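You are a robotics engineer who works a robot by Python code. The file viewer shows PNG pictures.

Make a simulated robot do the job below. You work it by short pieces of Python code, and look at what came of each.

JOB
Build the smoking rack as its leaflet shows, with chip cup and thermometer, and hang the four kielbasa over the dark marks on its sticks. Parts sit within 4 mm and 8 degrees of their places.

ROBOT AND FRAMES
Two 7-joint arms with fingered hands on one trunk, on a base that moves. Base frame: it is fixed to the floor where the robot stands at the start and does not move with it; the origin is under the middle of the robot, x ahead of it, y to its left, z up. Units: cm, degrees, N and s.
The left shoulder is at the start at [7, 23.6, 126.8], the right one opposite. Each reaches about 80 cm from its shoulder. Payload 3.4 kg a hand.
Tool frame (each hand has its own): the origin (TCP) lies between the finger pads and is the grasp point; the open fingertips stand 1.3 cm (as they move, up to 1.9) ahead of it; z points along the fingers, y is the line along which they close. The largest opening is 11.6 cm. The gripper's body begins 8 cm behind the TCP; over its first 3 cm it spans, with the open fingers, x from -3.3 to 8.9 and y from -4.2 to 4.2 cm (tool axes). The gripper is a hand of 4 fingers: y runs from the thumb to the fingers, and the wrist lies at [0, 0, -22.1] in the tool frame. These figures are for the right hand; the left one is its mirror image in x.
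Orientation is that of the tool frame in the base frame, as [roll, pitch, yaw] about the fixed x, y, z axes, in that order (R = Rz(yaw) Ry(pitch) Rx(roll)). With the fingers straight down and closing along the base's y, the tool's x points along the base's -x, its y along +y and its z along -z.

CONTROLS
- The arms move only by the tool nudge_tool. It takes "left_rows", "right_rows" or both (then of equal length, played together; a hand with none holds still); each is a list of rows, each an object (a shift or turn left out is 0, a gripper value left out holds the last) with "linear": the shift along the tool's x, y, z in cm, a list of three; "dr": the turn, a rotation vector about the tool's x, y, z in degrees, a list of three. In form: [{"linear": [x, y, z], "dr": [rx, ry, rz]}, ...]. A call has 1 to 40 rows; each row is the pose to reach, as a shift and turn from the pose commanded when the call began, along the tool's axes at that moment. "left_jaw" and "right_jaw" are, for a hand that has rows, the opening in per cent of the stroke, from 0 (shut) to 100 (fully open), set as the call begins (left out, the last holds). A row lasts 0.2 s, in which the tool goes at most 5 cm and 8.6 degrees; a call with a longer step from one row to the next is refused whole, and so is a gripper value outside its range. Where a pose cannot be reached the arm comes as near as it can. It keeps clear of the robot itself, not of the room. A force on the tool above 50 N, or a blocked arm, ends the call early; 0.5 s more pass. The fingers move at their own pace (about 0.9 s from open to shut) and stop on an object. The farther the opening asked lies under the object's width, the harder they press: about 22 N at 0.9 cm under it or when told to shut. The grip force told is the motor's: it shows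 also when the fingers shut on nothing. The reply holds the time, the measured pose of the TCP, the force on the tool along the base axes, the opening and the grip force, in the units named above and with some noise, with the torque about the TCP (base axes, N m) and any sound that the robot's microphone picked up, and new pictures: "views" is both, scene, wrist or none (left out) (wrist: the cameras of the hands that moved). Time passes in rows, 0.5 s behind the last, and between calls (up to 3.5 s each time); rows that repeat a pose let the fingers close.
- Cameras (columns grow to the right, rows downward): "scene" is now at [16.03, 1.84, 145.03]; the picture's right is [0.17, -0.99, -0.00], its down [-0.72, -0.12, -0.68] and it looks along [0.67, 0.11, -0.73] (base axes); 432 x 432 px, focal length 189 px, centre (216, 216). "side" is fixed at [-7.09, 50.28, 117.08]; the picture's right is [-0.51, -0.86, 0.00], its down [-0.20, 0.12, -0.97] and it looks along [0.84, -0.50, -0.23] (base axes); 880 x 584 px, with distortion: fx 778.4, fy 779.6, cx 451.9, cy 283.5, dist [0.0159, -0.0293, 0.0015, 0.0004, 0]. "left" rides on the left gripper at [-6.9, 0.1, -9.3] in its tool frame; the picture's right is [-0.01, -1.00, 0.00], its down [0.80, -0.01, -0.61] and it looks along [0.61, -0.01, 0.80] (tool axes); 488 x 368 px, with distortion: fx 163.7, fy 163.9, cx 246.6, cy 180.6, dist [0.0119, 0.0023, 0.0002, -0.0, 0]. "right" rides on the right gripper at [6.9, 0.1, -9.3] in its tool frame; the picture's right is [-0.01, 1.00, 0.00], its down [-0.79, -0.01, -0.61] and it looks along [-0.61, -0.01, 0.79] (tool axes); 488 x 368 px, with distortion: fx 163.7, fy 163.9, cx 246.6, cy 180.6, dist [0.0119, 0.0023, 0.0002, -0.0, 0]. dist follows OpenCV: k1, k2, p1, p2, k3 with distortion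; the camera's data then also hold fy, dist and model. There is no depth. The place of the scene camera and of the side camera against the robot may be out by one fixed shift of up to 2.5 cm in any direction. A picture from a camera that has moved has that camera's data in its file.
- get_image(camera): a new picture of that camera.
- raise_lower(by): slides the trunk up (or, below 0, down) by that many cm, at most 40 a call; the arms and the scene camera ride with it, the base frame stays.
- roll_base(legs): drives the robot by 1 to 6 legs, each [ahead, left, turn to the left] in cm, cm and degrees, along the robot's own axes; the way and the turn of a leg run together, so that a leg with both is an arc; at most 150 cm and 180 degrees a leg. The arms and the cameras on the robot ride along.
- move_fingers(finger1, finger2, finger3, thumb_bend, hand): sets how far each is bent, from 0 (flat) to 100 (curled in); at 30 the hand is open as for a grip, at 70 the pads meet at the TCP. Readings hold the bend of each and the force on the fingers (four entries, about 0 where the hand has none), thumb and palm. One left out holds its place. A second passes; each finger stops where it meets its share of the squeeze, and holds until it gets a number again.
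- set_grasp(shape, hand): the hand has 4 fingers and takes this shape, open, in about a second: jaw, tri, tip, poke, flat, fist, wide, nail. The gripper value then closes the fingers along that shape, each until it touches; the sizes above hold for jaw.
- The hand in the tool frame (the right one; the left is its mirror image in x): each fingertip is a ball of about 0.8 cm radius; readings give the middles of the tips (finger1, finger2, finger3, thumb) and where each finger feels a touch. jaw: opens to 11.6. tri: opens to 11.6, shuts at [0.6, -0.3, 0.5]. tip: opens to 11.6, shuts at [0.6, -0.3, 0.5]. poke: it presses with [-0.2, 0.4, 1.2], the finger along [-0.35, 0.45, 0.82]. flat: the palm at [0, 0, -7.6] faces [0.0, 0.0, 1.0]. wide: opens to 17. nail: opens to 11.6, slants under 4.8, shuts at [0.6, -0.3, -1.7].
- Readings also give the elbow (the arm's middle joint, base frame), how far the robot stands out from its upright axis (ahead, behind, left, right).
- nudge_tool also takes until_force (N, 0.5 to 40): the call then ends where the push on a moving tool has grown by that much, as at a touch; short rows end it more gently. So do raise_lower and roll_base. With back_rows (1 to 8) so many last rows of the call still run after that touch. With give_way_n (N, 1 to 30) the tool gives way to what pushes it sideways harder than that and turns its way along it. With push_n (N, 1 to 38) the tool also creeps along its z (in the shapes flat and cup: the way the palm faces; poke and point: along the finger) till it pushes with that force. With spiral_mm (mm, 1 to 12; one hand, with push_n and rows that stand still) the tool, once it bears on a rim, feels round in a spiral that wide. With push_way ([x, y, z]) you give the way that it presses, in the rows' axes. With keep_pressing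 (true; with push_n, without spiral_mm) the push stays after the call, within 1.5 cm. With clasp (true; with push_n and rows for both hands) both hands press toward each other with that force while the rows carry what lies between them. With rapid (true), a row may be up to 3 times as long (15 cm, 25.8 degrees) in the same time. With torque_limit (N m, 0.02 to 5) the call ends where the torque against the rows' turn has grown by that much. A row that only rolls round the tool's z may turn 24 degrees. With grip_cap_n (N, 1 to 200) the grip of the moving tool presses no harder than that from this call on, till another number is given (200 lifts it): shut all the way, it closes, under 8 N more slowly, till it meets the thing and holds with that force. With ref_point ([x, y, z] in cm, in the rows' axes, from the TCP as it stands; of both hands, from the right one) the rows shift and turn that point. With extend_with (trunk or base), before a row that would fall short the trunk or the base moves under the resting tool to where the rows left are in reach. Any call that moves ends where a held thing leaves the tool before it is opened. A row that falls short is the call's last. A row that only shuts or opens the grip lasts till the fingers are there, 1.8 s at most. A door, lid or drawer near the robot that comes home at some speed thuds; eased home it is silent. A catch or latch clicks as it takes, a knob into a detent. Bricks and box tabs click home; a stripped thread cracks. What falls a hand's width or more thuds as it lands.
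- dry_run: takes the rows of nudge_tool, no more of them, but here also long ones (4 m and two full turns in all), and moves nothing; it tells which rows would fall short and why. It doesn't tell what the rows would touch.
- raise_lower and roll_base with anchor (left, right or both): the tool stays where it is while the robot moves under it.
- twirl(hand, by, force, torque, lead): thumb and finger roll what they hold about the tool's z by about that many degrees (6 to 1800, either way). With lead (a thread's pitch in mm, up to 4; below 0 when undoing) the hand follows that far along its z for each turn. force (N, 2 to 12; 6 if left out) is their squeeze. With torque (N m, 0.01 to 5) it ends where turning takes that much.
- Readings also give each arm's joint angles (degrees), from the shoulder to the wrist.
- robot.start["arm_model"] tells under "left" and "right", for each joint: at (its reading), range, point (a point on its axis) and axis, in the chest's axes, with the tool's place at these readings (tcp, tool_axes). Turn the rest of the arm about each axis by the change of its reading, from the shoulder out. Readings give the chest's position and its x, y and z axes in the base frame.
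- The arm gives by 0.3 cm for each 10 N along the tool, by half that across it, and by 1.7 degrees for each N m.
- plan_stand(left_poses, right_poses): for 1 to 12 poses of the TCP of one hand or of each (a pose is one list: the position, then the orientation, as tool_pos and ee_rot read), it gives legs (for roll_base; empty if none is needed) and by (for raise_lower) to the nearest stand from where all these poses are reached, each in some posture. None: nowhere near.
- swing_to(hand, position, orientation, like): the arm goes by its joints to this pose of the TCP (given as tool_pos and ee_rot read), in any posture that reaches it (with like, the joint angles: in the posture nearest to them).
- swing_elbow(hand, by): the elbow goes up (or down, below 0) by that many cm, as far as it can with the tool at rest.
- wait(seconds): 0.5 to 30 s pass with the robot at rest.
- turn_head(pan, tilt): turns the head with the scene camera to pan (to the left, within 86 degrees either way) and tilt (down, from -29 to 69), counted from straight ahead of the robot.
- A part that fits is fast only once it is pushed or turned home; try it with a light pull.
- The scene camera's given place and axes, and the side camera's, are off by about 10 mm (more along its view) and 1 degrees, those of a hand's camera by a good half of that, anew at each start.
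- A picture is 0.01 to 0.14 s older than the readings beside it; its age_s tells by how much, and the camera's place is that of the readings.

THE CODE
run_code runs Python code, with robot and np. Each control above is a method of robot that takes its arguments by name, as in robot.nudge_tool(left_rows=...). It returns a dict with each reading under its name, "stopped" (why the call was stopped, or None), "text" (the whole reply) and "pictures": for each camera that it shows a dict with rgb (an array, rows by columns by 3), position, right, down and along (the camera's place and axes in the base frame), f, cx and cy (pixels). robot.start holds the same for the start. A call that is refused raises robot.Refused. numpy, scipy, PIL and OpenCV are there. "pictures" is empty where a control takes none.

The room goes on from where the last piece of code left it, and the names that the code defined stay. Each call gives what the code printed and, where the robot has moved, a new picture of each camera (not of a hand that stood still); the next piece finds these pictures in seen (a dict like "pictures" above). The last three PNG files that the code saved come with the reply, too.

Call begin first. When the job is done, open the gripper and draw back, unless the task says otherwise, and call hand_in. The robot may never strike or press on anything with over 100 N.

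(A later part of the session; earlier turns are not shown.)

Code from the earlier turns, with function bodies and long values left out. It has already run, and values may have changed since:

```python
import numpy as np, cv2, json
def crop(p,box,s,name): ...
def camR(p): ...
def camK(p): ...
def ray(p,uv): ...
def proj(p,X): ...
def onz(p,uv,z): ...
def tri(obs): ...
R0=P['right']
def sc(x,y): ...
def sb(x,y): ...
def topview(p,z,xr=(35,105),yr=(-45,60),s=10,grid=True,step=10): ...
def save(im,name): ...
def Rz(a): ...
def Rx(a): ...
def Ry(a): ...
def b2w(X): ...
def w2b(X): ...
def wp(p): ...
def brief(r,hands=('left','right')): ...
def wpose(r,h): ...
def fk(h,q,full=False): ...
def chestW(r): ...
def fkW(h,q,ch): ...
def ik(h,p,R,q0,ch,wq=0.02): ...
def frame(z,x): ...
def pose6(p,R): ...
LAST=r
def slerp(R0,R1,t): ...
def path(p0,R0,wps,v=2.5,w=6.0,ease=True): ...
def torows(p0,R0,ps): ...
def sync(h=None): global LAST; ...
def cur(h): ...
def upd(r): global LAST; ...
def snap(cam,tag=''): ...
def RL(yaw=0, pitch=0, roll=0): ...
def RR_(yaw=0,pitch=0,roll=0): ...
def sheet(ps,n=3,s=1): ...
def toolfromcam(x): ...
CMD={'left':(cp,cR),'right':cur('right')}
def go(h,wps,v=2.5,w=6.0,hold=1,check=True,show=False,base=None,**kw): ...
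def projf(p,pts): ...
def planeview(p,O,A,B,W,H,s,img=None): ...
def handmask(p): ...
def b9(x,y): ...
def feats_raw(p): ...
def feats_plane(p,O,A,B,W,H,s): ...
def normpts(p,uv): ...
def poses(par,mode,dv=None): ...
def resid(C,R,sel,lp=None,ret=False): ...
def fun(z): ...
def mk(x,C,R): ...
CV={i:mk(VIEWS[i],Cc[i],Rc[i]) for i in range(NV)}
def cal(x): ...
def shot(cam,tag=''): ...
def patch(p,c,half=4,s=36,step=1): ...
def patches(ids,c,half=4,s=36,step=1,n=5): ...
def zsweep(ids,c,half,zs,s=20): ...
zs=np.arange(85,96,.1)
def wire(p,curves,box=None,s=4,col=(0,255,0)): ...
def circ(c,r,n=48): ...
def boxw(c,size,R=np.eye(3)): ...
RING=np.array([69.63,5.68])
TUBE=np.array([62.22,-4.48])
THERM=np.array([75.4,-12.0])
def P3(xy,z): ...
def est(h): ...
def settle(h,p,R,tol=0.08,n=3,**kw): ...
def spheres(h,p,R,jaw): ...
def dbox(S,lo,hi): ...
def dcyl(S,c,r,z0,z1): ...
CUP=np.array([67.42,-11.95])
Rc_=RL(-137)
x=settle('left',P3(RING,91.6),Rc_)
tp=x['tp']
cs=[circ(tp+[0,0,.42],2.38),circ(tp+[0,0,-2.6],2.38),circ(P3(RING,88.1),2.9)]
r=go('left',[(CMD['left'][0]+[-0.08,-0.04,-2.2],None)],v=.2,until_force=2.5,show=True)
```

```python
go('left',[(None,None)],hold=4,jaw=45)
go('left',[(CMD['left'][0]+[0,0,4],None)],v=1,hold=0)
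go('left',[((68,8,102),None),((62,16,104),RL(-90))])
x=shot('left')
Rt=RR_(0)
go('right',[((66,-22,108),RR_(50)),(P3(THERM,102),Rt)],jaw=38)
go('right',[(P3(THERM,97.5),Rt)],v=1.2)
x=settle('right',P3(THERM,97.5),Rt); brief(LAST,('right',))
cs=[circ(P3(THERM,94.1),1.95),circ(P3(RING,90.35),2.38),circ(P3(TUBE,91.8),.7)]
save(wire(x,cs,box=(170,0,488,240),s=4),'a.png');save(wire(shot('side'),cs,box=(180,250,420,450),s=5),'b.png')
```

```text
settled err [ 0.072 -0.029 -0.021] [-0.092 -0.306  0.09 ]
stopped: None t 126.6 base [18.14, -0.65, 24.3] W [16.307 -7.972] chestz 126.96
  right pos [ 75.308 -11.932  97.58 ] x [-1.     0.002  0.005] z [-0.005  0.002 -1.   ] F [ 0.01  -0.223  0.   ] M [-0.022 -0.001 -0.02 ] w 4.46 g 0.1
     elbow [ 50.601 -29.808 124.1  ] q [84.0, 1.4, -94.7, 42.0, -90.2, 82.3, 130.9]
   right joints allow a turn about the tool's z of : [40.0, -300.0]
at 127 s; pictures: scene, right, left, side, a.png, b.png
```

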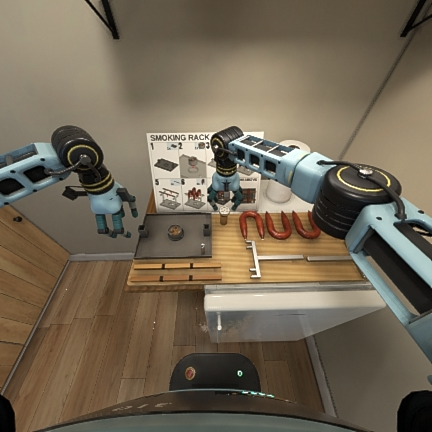

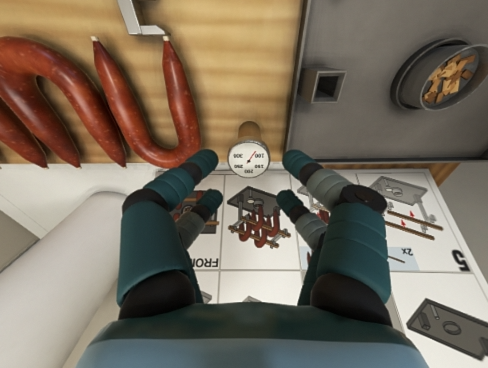

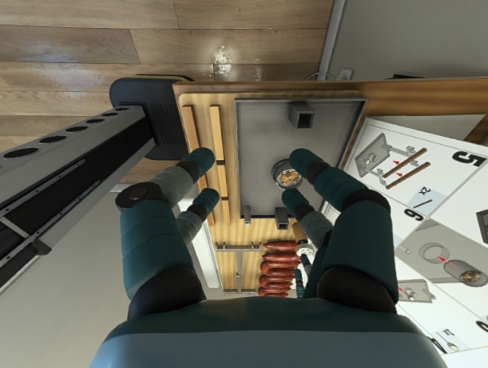

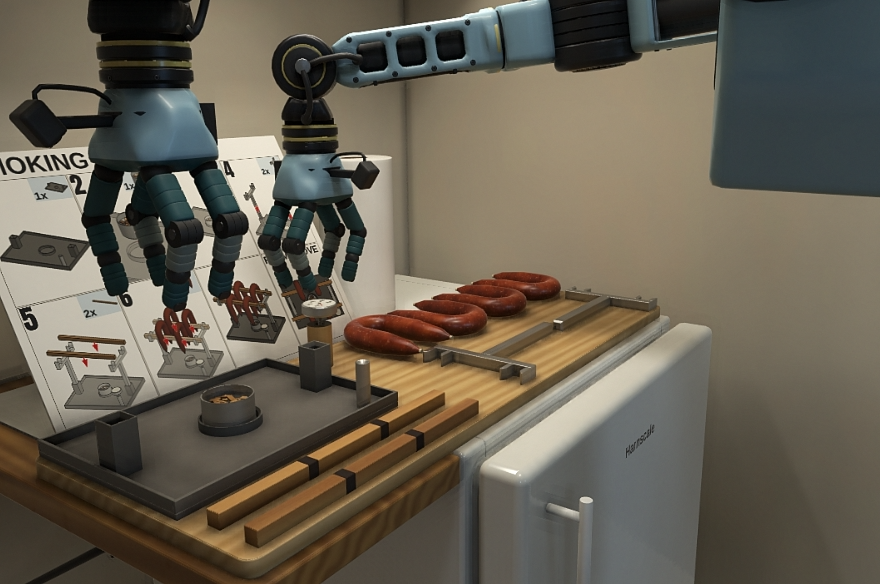

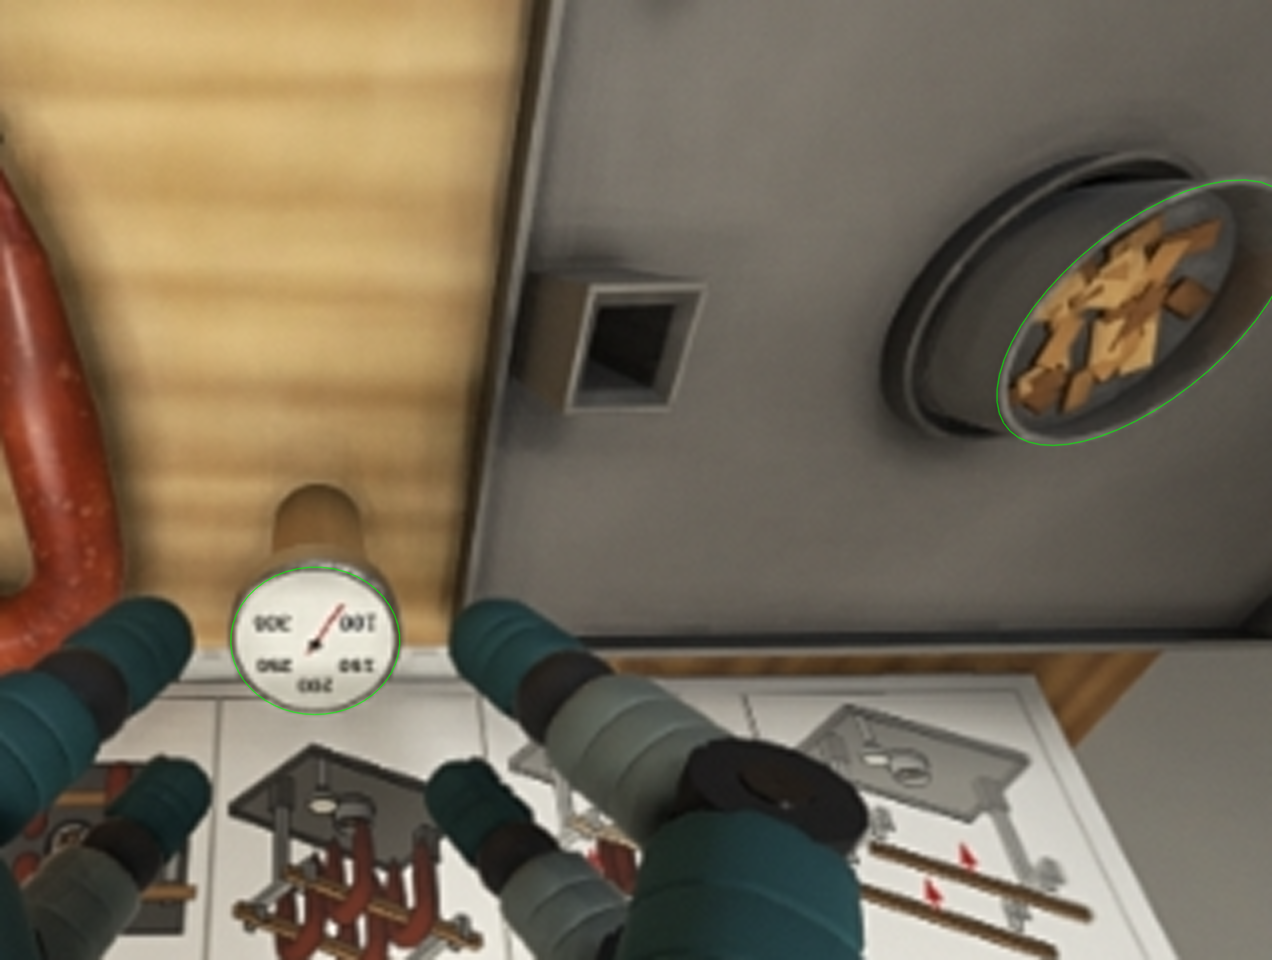

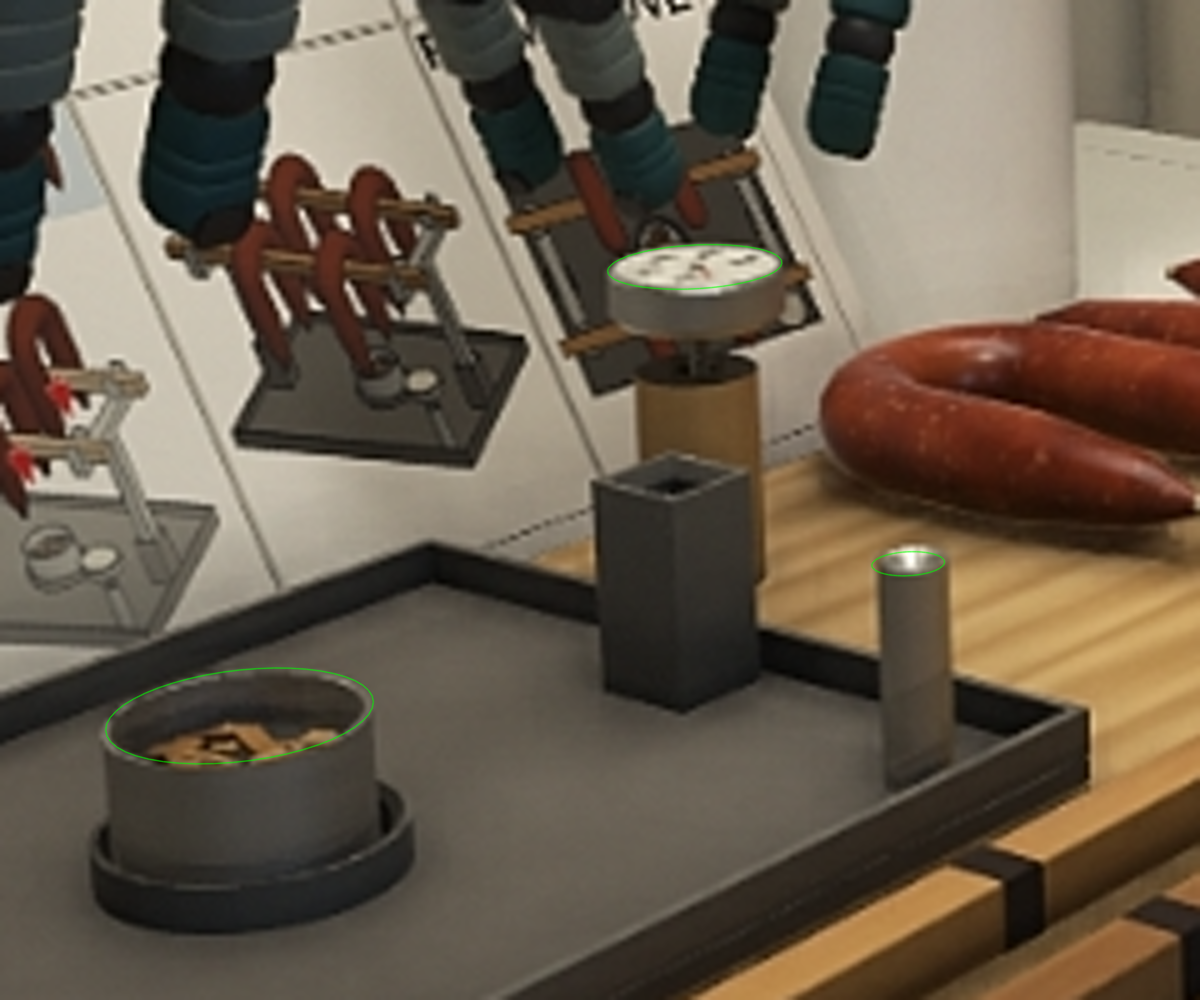

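```python
go('right',[(CMD['right'][0]+[0.03,0,-2.5],None)],v=.8)
x=settle('right',P3(THERM,95),Rt)
r=go('right',[(CMD['right'][0]+[0,0,-1.0],None)],v=.4,until_force=3,show=True)
if not r['stopped']:
    r=go('right',[(None,None)],hold=7,jaw=5,grip_cap_n=8,show=True); print(r['right_finger forces'],r['right_fingertips'])
save(wire(shot('side'),cs,box=(250,250,420,420),s=6),'b.png')
```

```text
settled err [ 0.094 -0.03   0.035] [0.019 0.137 0.111]
stopped: None t 130.6 base [18.14, -0.65, 24.3] W [16.307 -7.972] chestz 126.96
  right pos [ 75.424 -11.94   94.   ] x [-1.     0.002 -0.003] z [ 0.003 -0.    -1.   ] F [0.487 0.111 0.7  ] M [-0.004 -0.009 -0.03 ] w 4.46 g 0.0
     elbow [ 50.085 -28.802 122.51 ] q [80.5, -0.2, -95.9, 38.7, -91.5, 78.6, 129.6]
   right joints allow a turn about the tool's z of : [40.0, -300.0]
stopped: None t 133.0 base [18.14, -0.65, 24.3] W [16.307 -7.972] chestz 126.96
  right pos [ 75.426 -11.886  93.95 ] x [-1.     0.002 -0.003] z [ 0.003 -0.    -1.   ] F [0.041 1.076 0.5  ] M [ 0.008  0.018 -0.01 ] w 2.01 g 7.7
     elbow [ 50.118 -28.926 122.29 ] q [80.4, -0.3, -96.0, 38.6, -91.5, 78.6, 129.6]
   left_mean force : [0.18, -0.02, 0.19]
   right_mean force : [-0.03, -0.03, -0.05]
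   right_touch : [[1.49, 1.2, 0.32], [-1.69, 1.12, 0.27], [-1.59, -1.16, 0.33], [1.6, -1.19, 0.35]]
   right joints allow a turn about the tool's z of : [40.0, -300.0]
[6.3, 4.2, 4.9, 0.0, 4.8, 0.0] [[1.91, 1.59, 0.35], [-1.86, 1.43, 0.37], [-1.87, -1.51, 0.39], [1.89, -1.49, 0.25]]
at 133 s; pictures: scene, right, side, b.png
```

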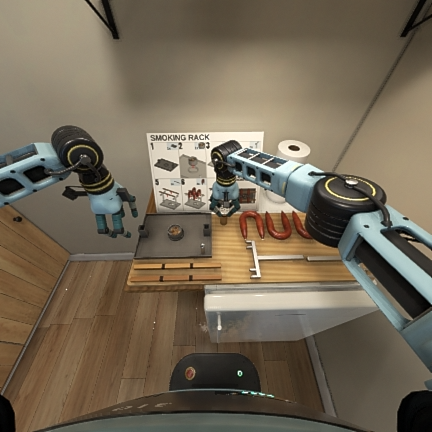

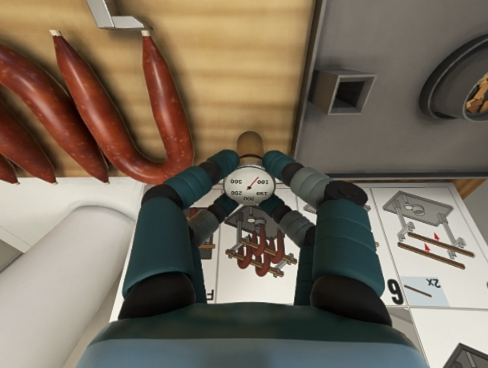

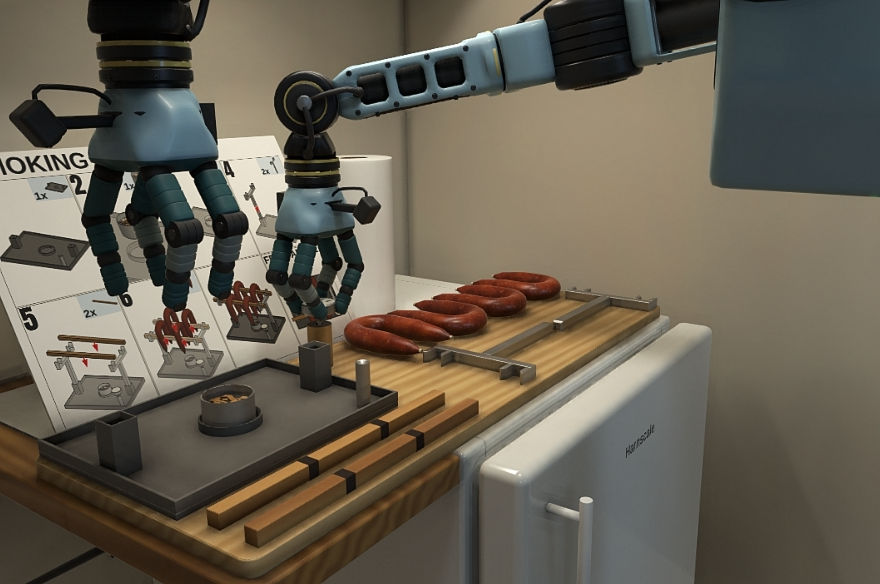

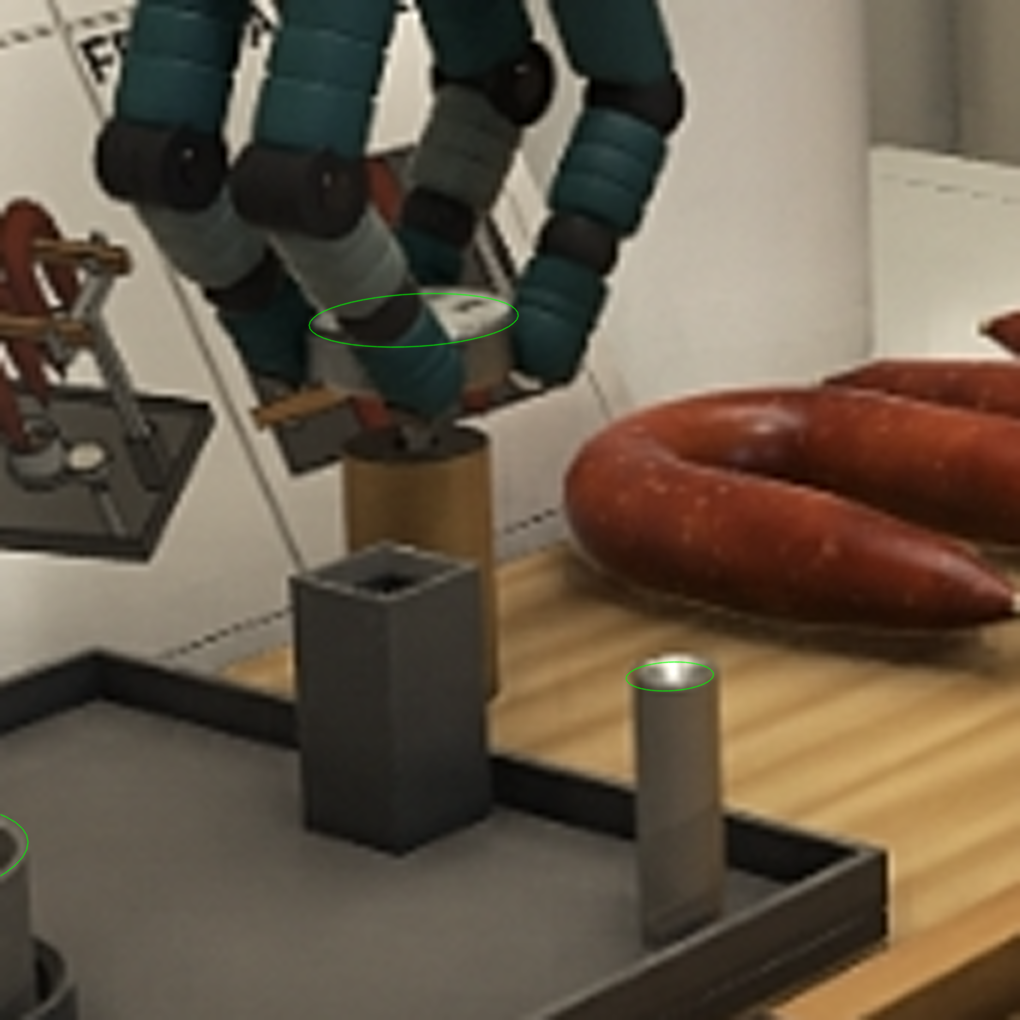

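```python
r=go('right',[(CMD['right'][0]+[0,0,3],None)],v=.4,until_force=4,show=True)
s1=shot('side')
if not r['stopped']:
    r=go('right',[(CMD['right'][0]+[0,0,5],None)],v=.5,until_force=4,show=True)
s2=shot('side')
save(np.hstack([wire(s,cs,box=(260,200,390,400),s=5) for s in (s1,s2)]),'b.png')
```

```text
stopped: None t 135.2 base [18.14, -0.65, 24.3] W [16.307 -7.972] chestz 126.96
  right pos [ 75.306 -11.887  96.88 ] x [-1.     0.003 -0.003] z [ 0.003 -0.    -1.   ] F [ 0.051  0.853 -0.3  ] M [ 0.015 -0.04   0.02 ] w 2.01 g 8.2
     elbow [ 50.328 -29.829 123.77 ] q [83.5, 1.8, -95.0, 43.0, -90.8, 81.4, 131.6]
   right_touch : [[1.39, 1.16, 0.35], [-1.56, 1.07, 0.27], [-1.59, -1.15, 0.34], [1.58, -1.2, 0.33]]
   right joints allow a turn about the tool's z of : [40.0, -300.0]
stopped: None t 138.0 base [18.14, -0.65, 24.3] W [16.307 -7.972] chestz 126.96
  right pos [ 75.301 -11.896 101.95 ] x [-1.     0.002 -0.003] z [ 0.003 -0.    -1.   ] F [-0.101  0.264  0.   ] M [ 0.012  0.027 -0.01 ] w 2.04 g 8.4
     elbow [ 50.585 -30.753 126.03 ] q [88.3, 3.4, -93.1, 46.2, -89.1, 86.2, 132.9]
   right_touch : [[1.54, 1.19, 0.41], [-1.62, 1.2, 0.35], [-1.59, -1.25, 0.3], [1.61, -1.18, 0.36]]
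   right joints allow a turn about the tool's z of : [40.0, -300.0]
at 138 s; pictures: scene, right, side, b.png
```

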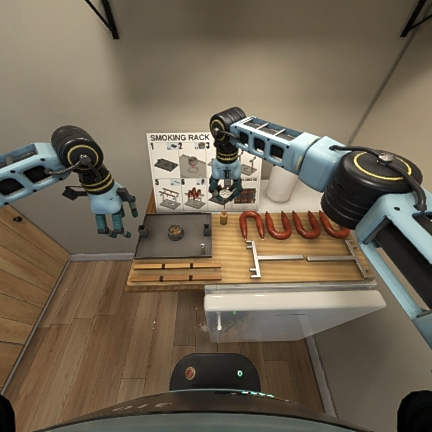

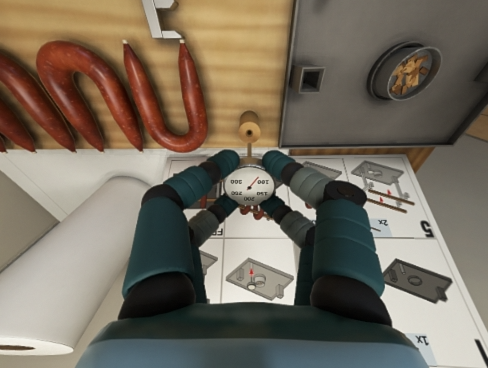

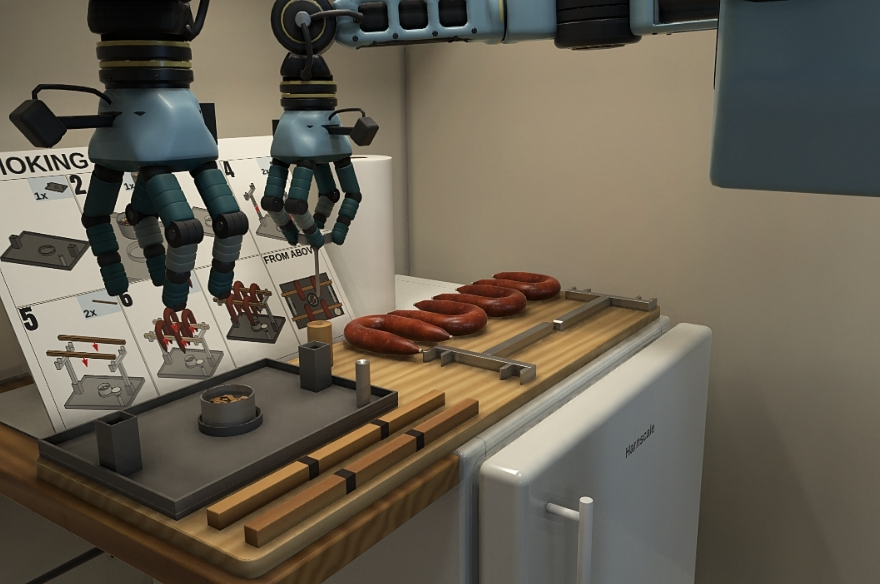

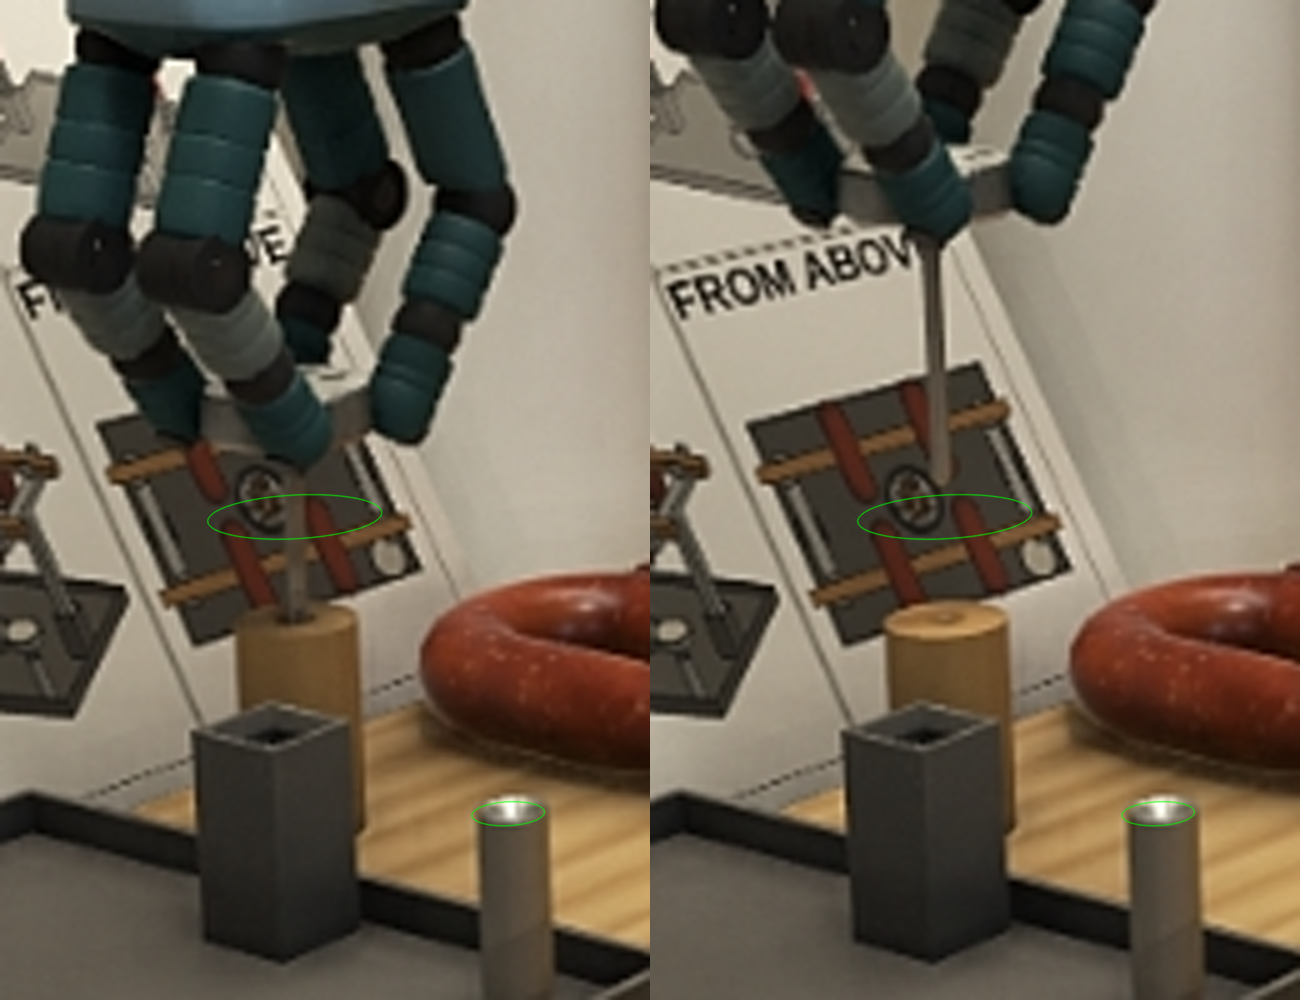

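```python
go('right',[(P3(TUBE,102),None),(P3(TUBE,100),None)],v=1.8)
x=settle('right',P3(TUBE,99.8),Rt); brief(LAST,('right',))
ax=[np.array([P3(TUBE,88),P3(TUBE,99)]),circ(P3(TUBE,91.8),.7)]
s=shot('side')
save(np.hstack([wire(s,ax,box=(325,280,395,380),s=9),wire(x,ax,box=(215,90,285,190),s=9)]),'b.png')
```

```text
settled err [-0.046  0.007 -0.088] [0.066 0.027 0.125]
stopped: None t 143.2 base [18.14, -0.65, 24.3] W [16.307 -7.972] chestz 126.96
  right pos [62.283 -4.381 99.87 ] x [-1.     0.002  0.   ] z [-0.    -0.002 -1.   ] F [-0.599  0.376 -0.4  ] M [ 0.031 -0.003  0.01 ] w 2.07 g 8.4
     elbow [ 50.562 -32.747 125.58 ] q [87.1, 8.0, -95.3, 81.6, -92.2, 83.9, 163.9]
   right_touch : [[1.48, 1.21, 0.33], [-1.54, 1.21, 0.27], [-1.59, -1.2, 0.27], [1.51, -1.16, 0.33]]
   right joints allow a turn about the tool's z of : [10.0, -330.0]
at 143 s; pictures: scene, right, side, b.png
```

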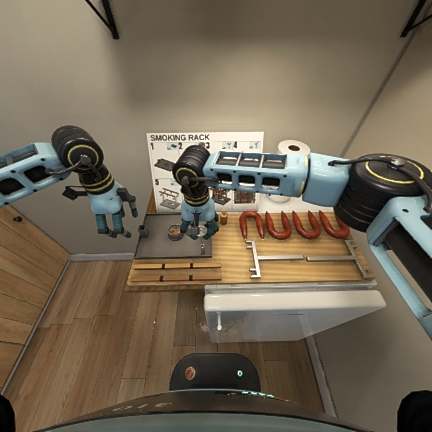

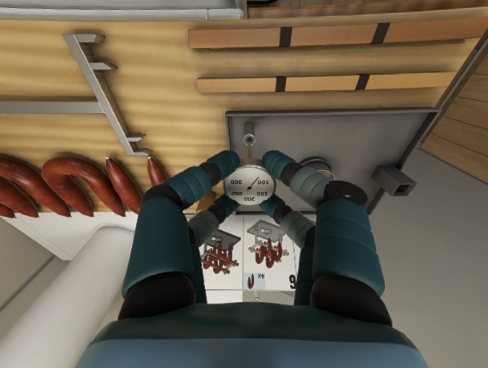

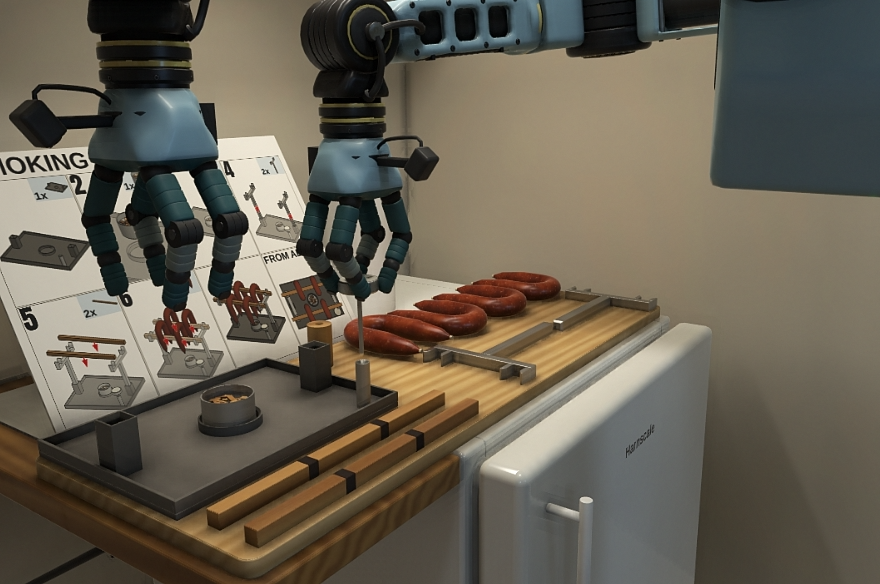

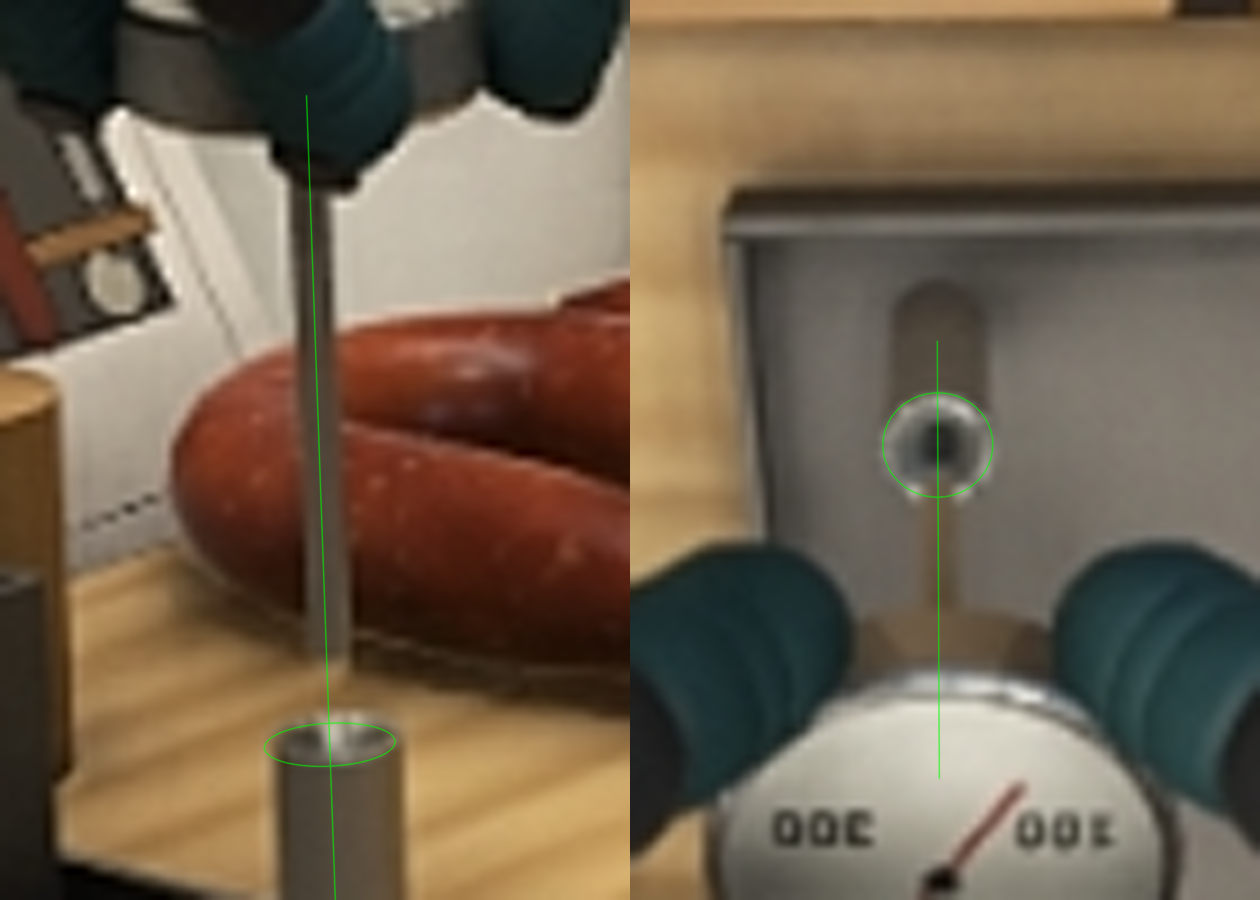

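```python
go('right',[(CMD['right'][0]+[-0.1,0,-.3],None)],v=.3)
r=go('right',[(CMD['right'][0]+[0,0,-6.0],None)],v=.25,until_force=3,show=True)
s=shot('side');x=shot('right')
save(np.hstack([wire(s,ax,box=(325,310,395,410),s=9),wire(x,ax,box=(215,110,285,210),s=9)]),'b.png')
```

```text
stopped: stopped in row 23 (right hand): the force on the tool changed by as much as was asked; the commanded pose now lies on the row's line, as far along as the tool got t 149.6 base [18.14, -0.65, 24.3] W [16.307 -7.972] chestz 126.95
  right pos [62.099 -4.376 94.31 ] x [-1.     0.002  0.   ] z [-0.    -0.002 -1.   ] F [0.021 0.538 0.5  ] M [-0.03  -0.019 -0.01 ] w 2.01 g 8.0
     elbow [ 50.466 -32.102 122.88 ] q [82.1, 6.7, -98.9, 78.9, -96.1, 78.9, 163.4]
   right_touch : [[1.51, 1.19, 0.3], [-1.62, 1.18, 0.39], [-1.63, -1.19, 0.26], [1.52, -1.14, 0.33]]
   right joints allow a turn about the tool's z of : [10.0, -330.0]
   stopped in row 23 (right hand) : the force on the tool changed by as much as was asked; the commanded pose now lies on the row's line, as far along as the tool got
at 150 s; pictures: scene, right, side, b.png
```

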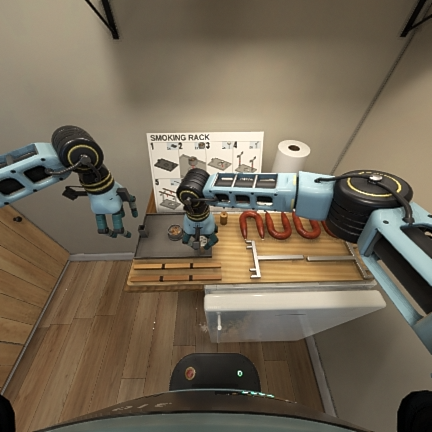

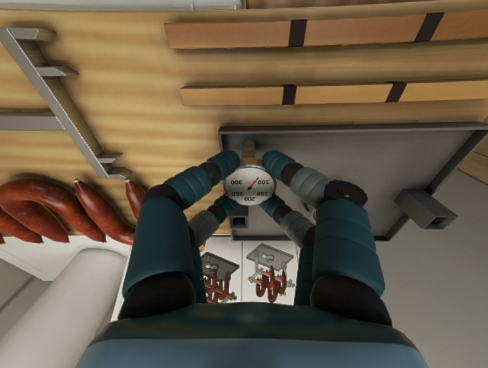

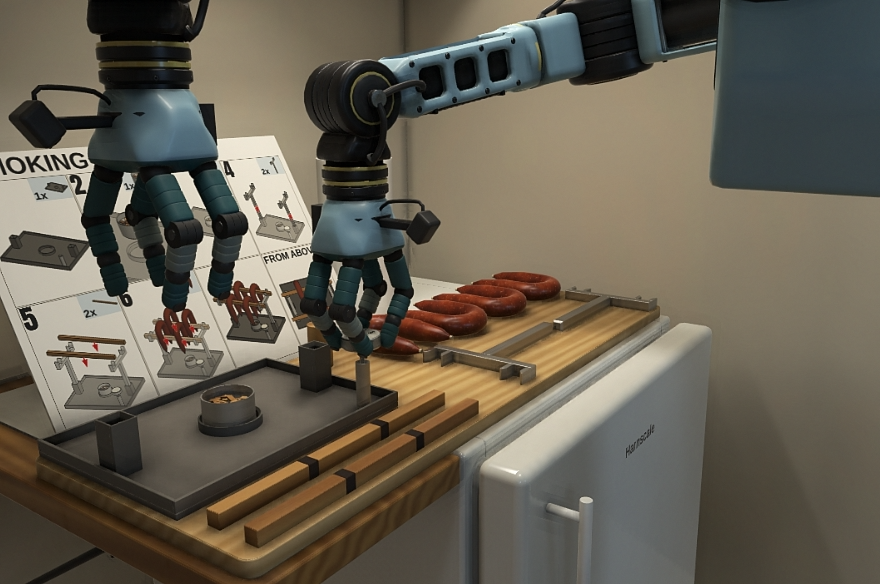

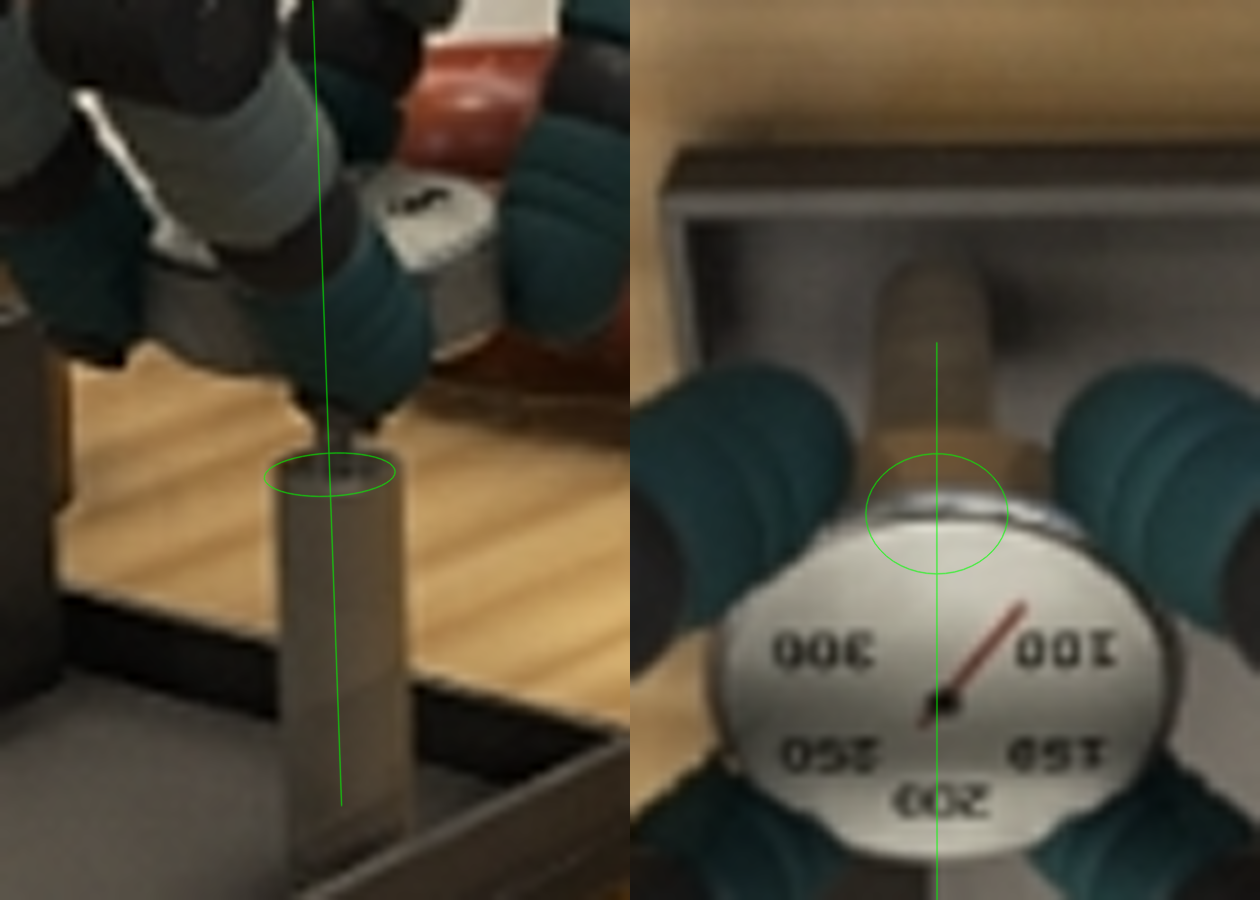

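```python
go('right',[(None,None)],hold=4,jaw=36)
go('right',[(CMD['right'][0]+[0,0,4],None)],v=1,hold=0)
go('right',[((62,-8,102),None),((60,-24,99),RR_(0))],jaw=60)
xa=shot('right')
go('right',[((61,-27,98),RR_(90))]); xb=shot('right'); brief(LAST,('right',))
print('post1',zsweep([12,18,21,22,24,xa['id']],(61,-23),2.5,zs))
save(np.vstack([np.hstack([topview(p,87.9,xr=(52,72),yr=(-40,-16),s=30,step=2) for p in ps]) for ps in ([xa,xb],[CV[18],CV[24]])]),'a.png')
save(wire(shot('side'),[circ(P3(TUBE,94.4),1.95)],box=(300,260,680,420),s=4),'b.png')
```

```text
stopped: None t 160.0 base [18.14, -0.65, 24.3] W [16.307 -7.972] chestz 127.39
  right pos [ 60.984 -27.064  97.91 ] x [-0.003 -1.    -0.002] z [ 0.     0.002 -1.   ] F [ 0.122  0.274 -0.1  ] M [ 0.019 -0.03   0.01 ] w 6.92 g 0.1
     elbow [ 42.471 -51.19  125.94 ] q [86.4, 50.7, -98.3, 108.7, -95.9, 80.0, 58.7]
   right joints allow a turn about the tool's z of : [110.0, -230.0]
post1 (88.0, 0.87)
at 160 s; pictures: scene, right, side, a.png, b.png
```

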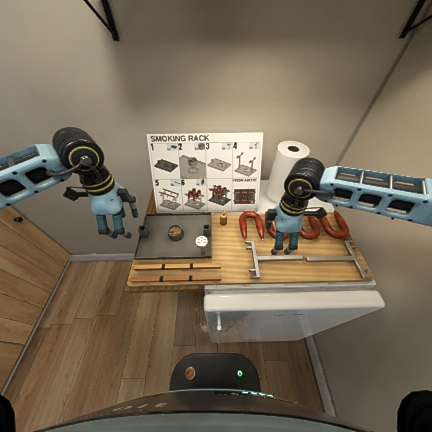

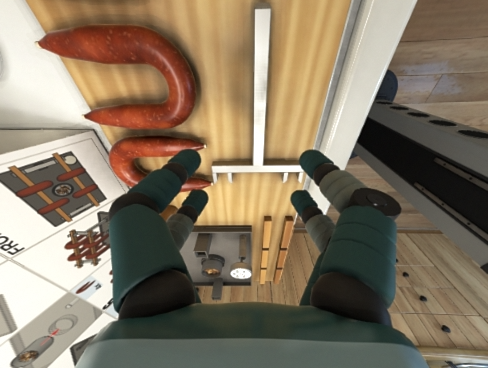

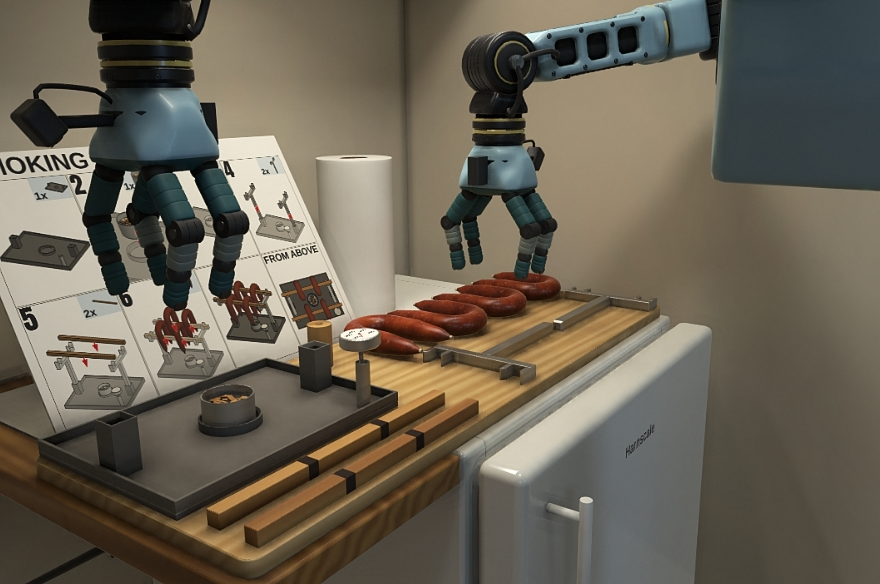

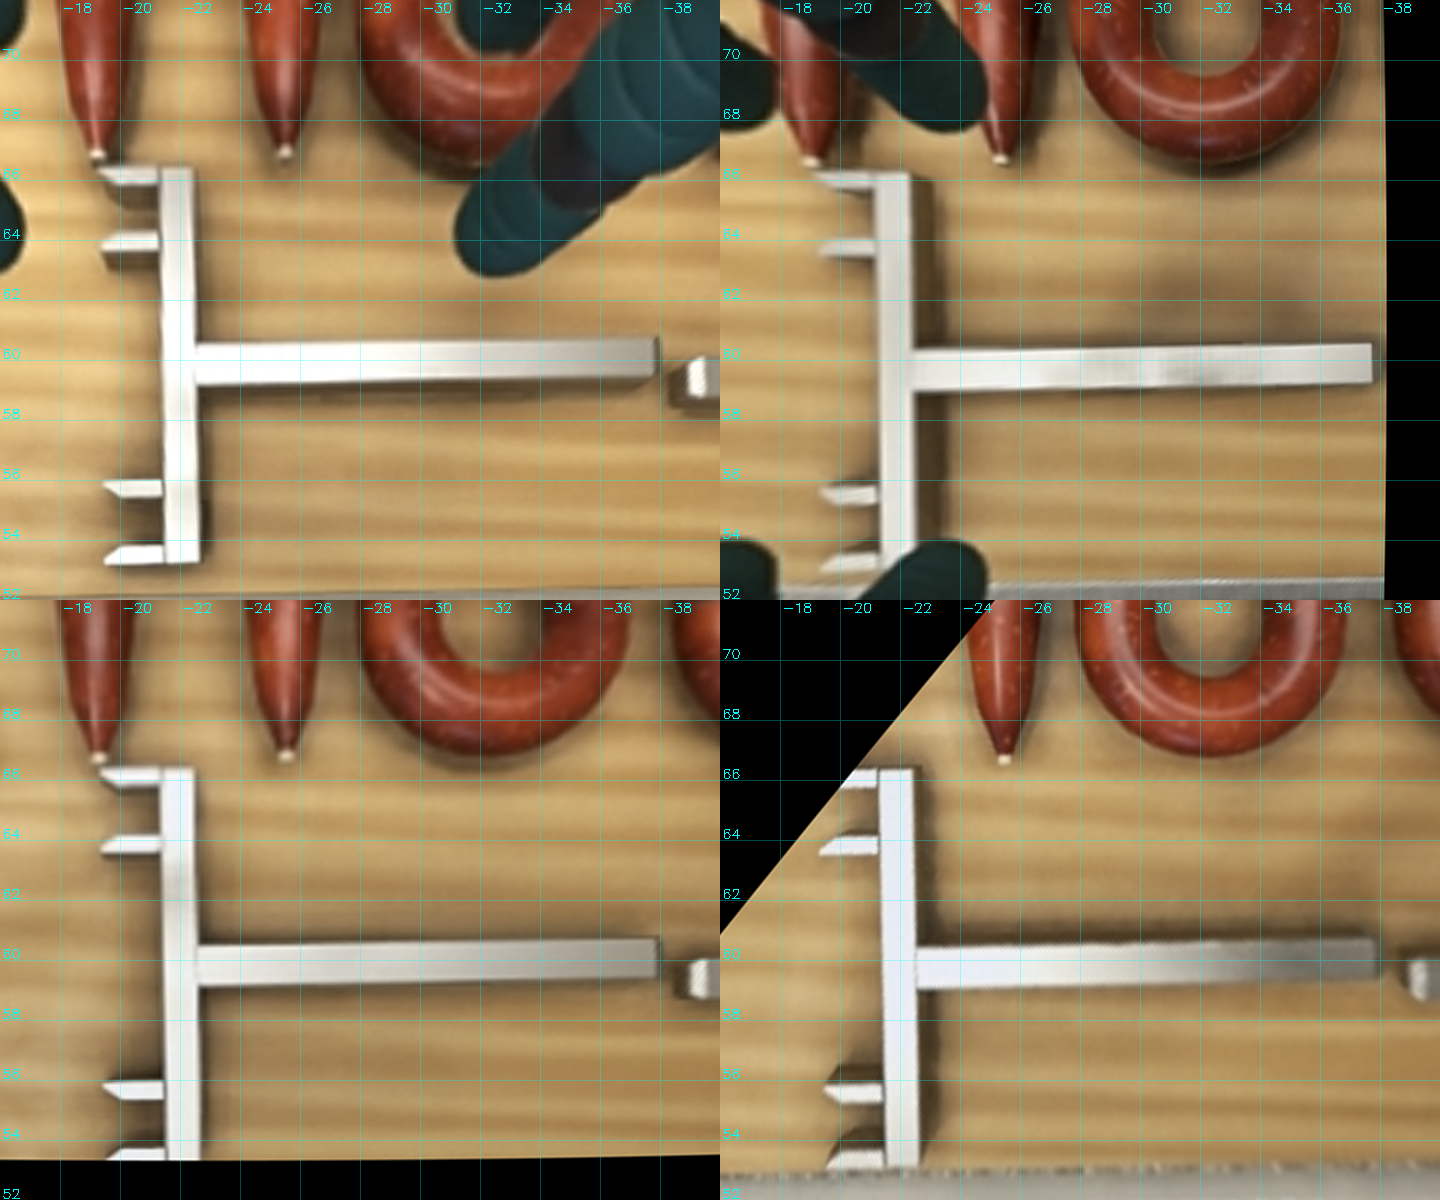

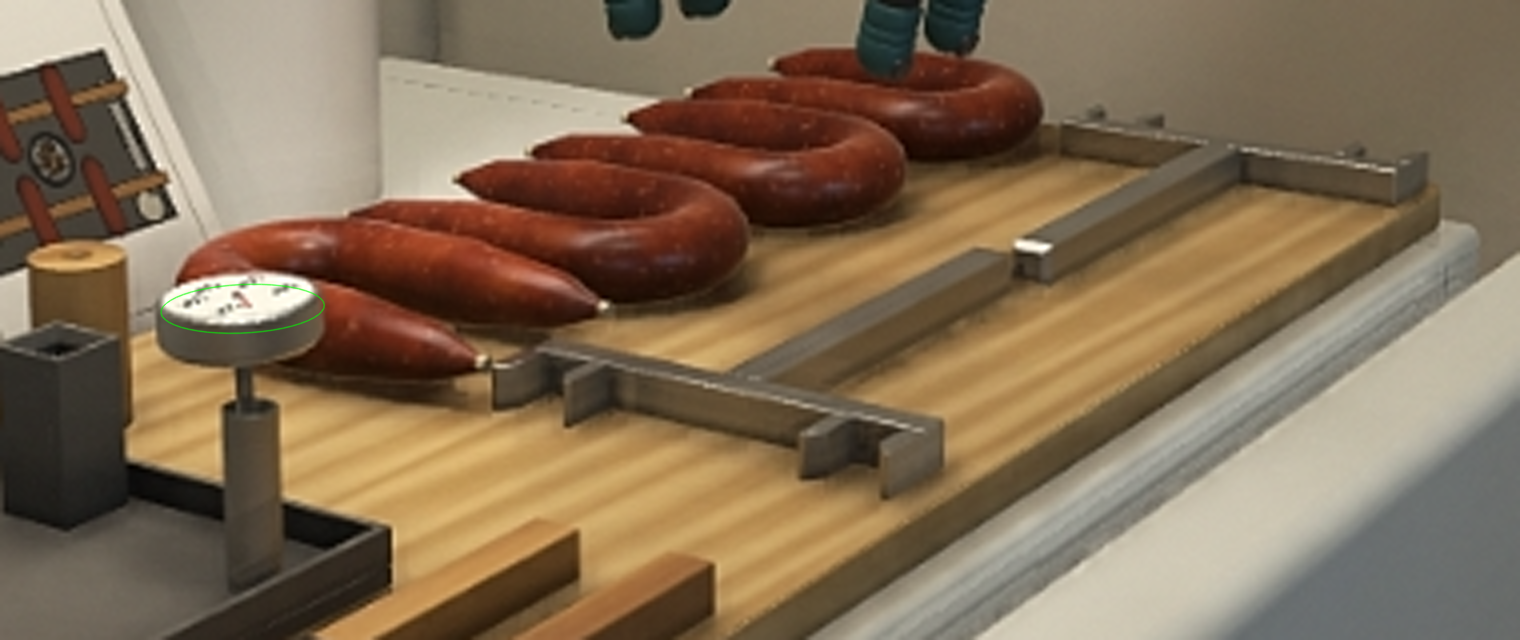

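```python
def bear(obs):
    A=np.zeros((2,2));b=np.zeros(2)
    for p,uv in obs:
        o,v=ray(p,uv);v=v[:2]/np.linalg.norm(v[:2]);M=np.eye(2)-np.outer(v,v);A+=M;b+=M@o[:2]
    return np.linalg.solve(A,b)
print('room corner',bear([(CV[2],(406,150)),(CV[1],(80,280))]))
for i in (1,24): pass
im=[topview(CV[i],0,xr=(-40,70),yr=(-100,-20),s=5,step=10) for i in (24,xb['id'])]
r0=wp(R0);r0['cam']='right';r0['tp'],r0['tR']=wpose(robot.start,'right');r0['id']=-1;r0=cal(r0)
im.append(topview(r0,0,xr=(-40,70),yr=(-100,-20),s=5,step=10))
save(np.hstack(im),'a.png')
print(LAST['stands out'])
save(np.vstack([np.hstack([topview(p,88.1,xr=(50,82),yr=(-60,-26),s=20,step=2) for p in (CV[1],CV[18])]),np.hstack([topview(p,88.1,xr=(50,82),yr=(-60,-26),s=20,step=2) for p in (CV[23],CV[24])])]),'b.png')
```

```text
room corner [106.957 -67.259]
[52.2, 26.3, 52.3, 49.7]
at 160 s; pictures: a.png, b.png
```

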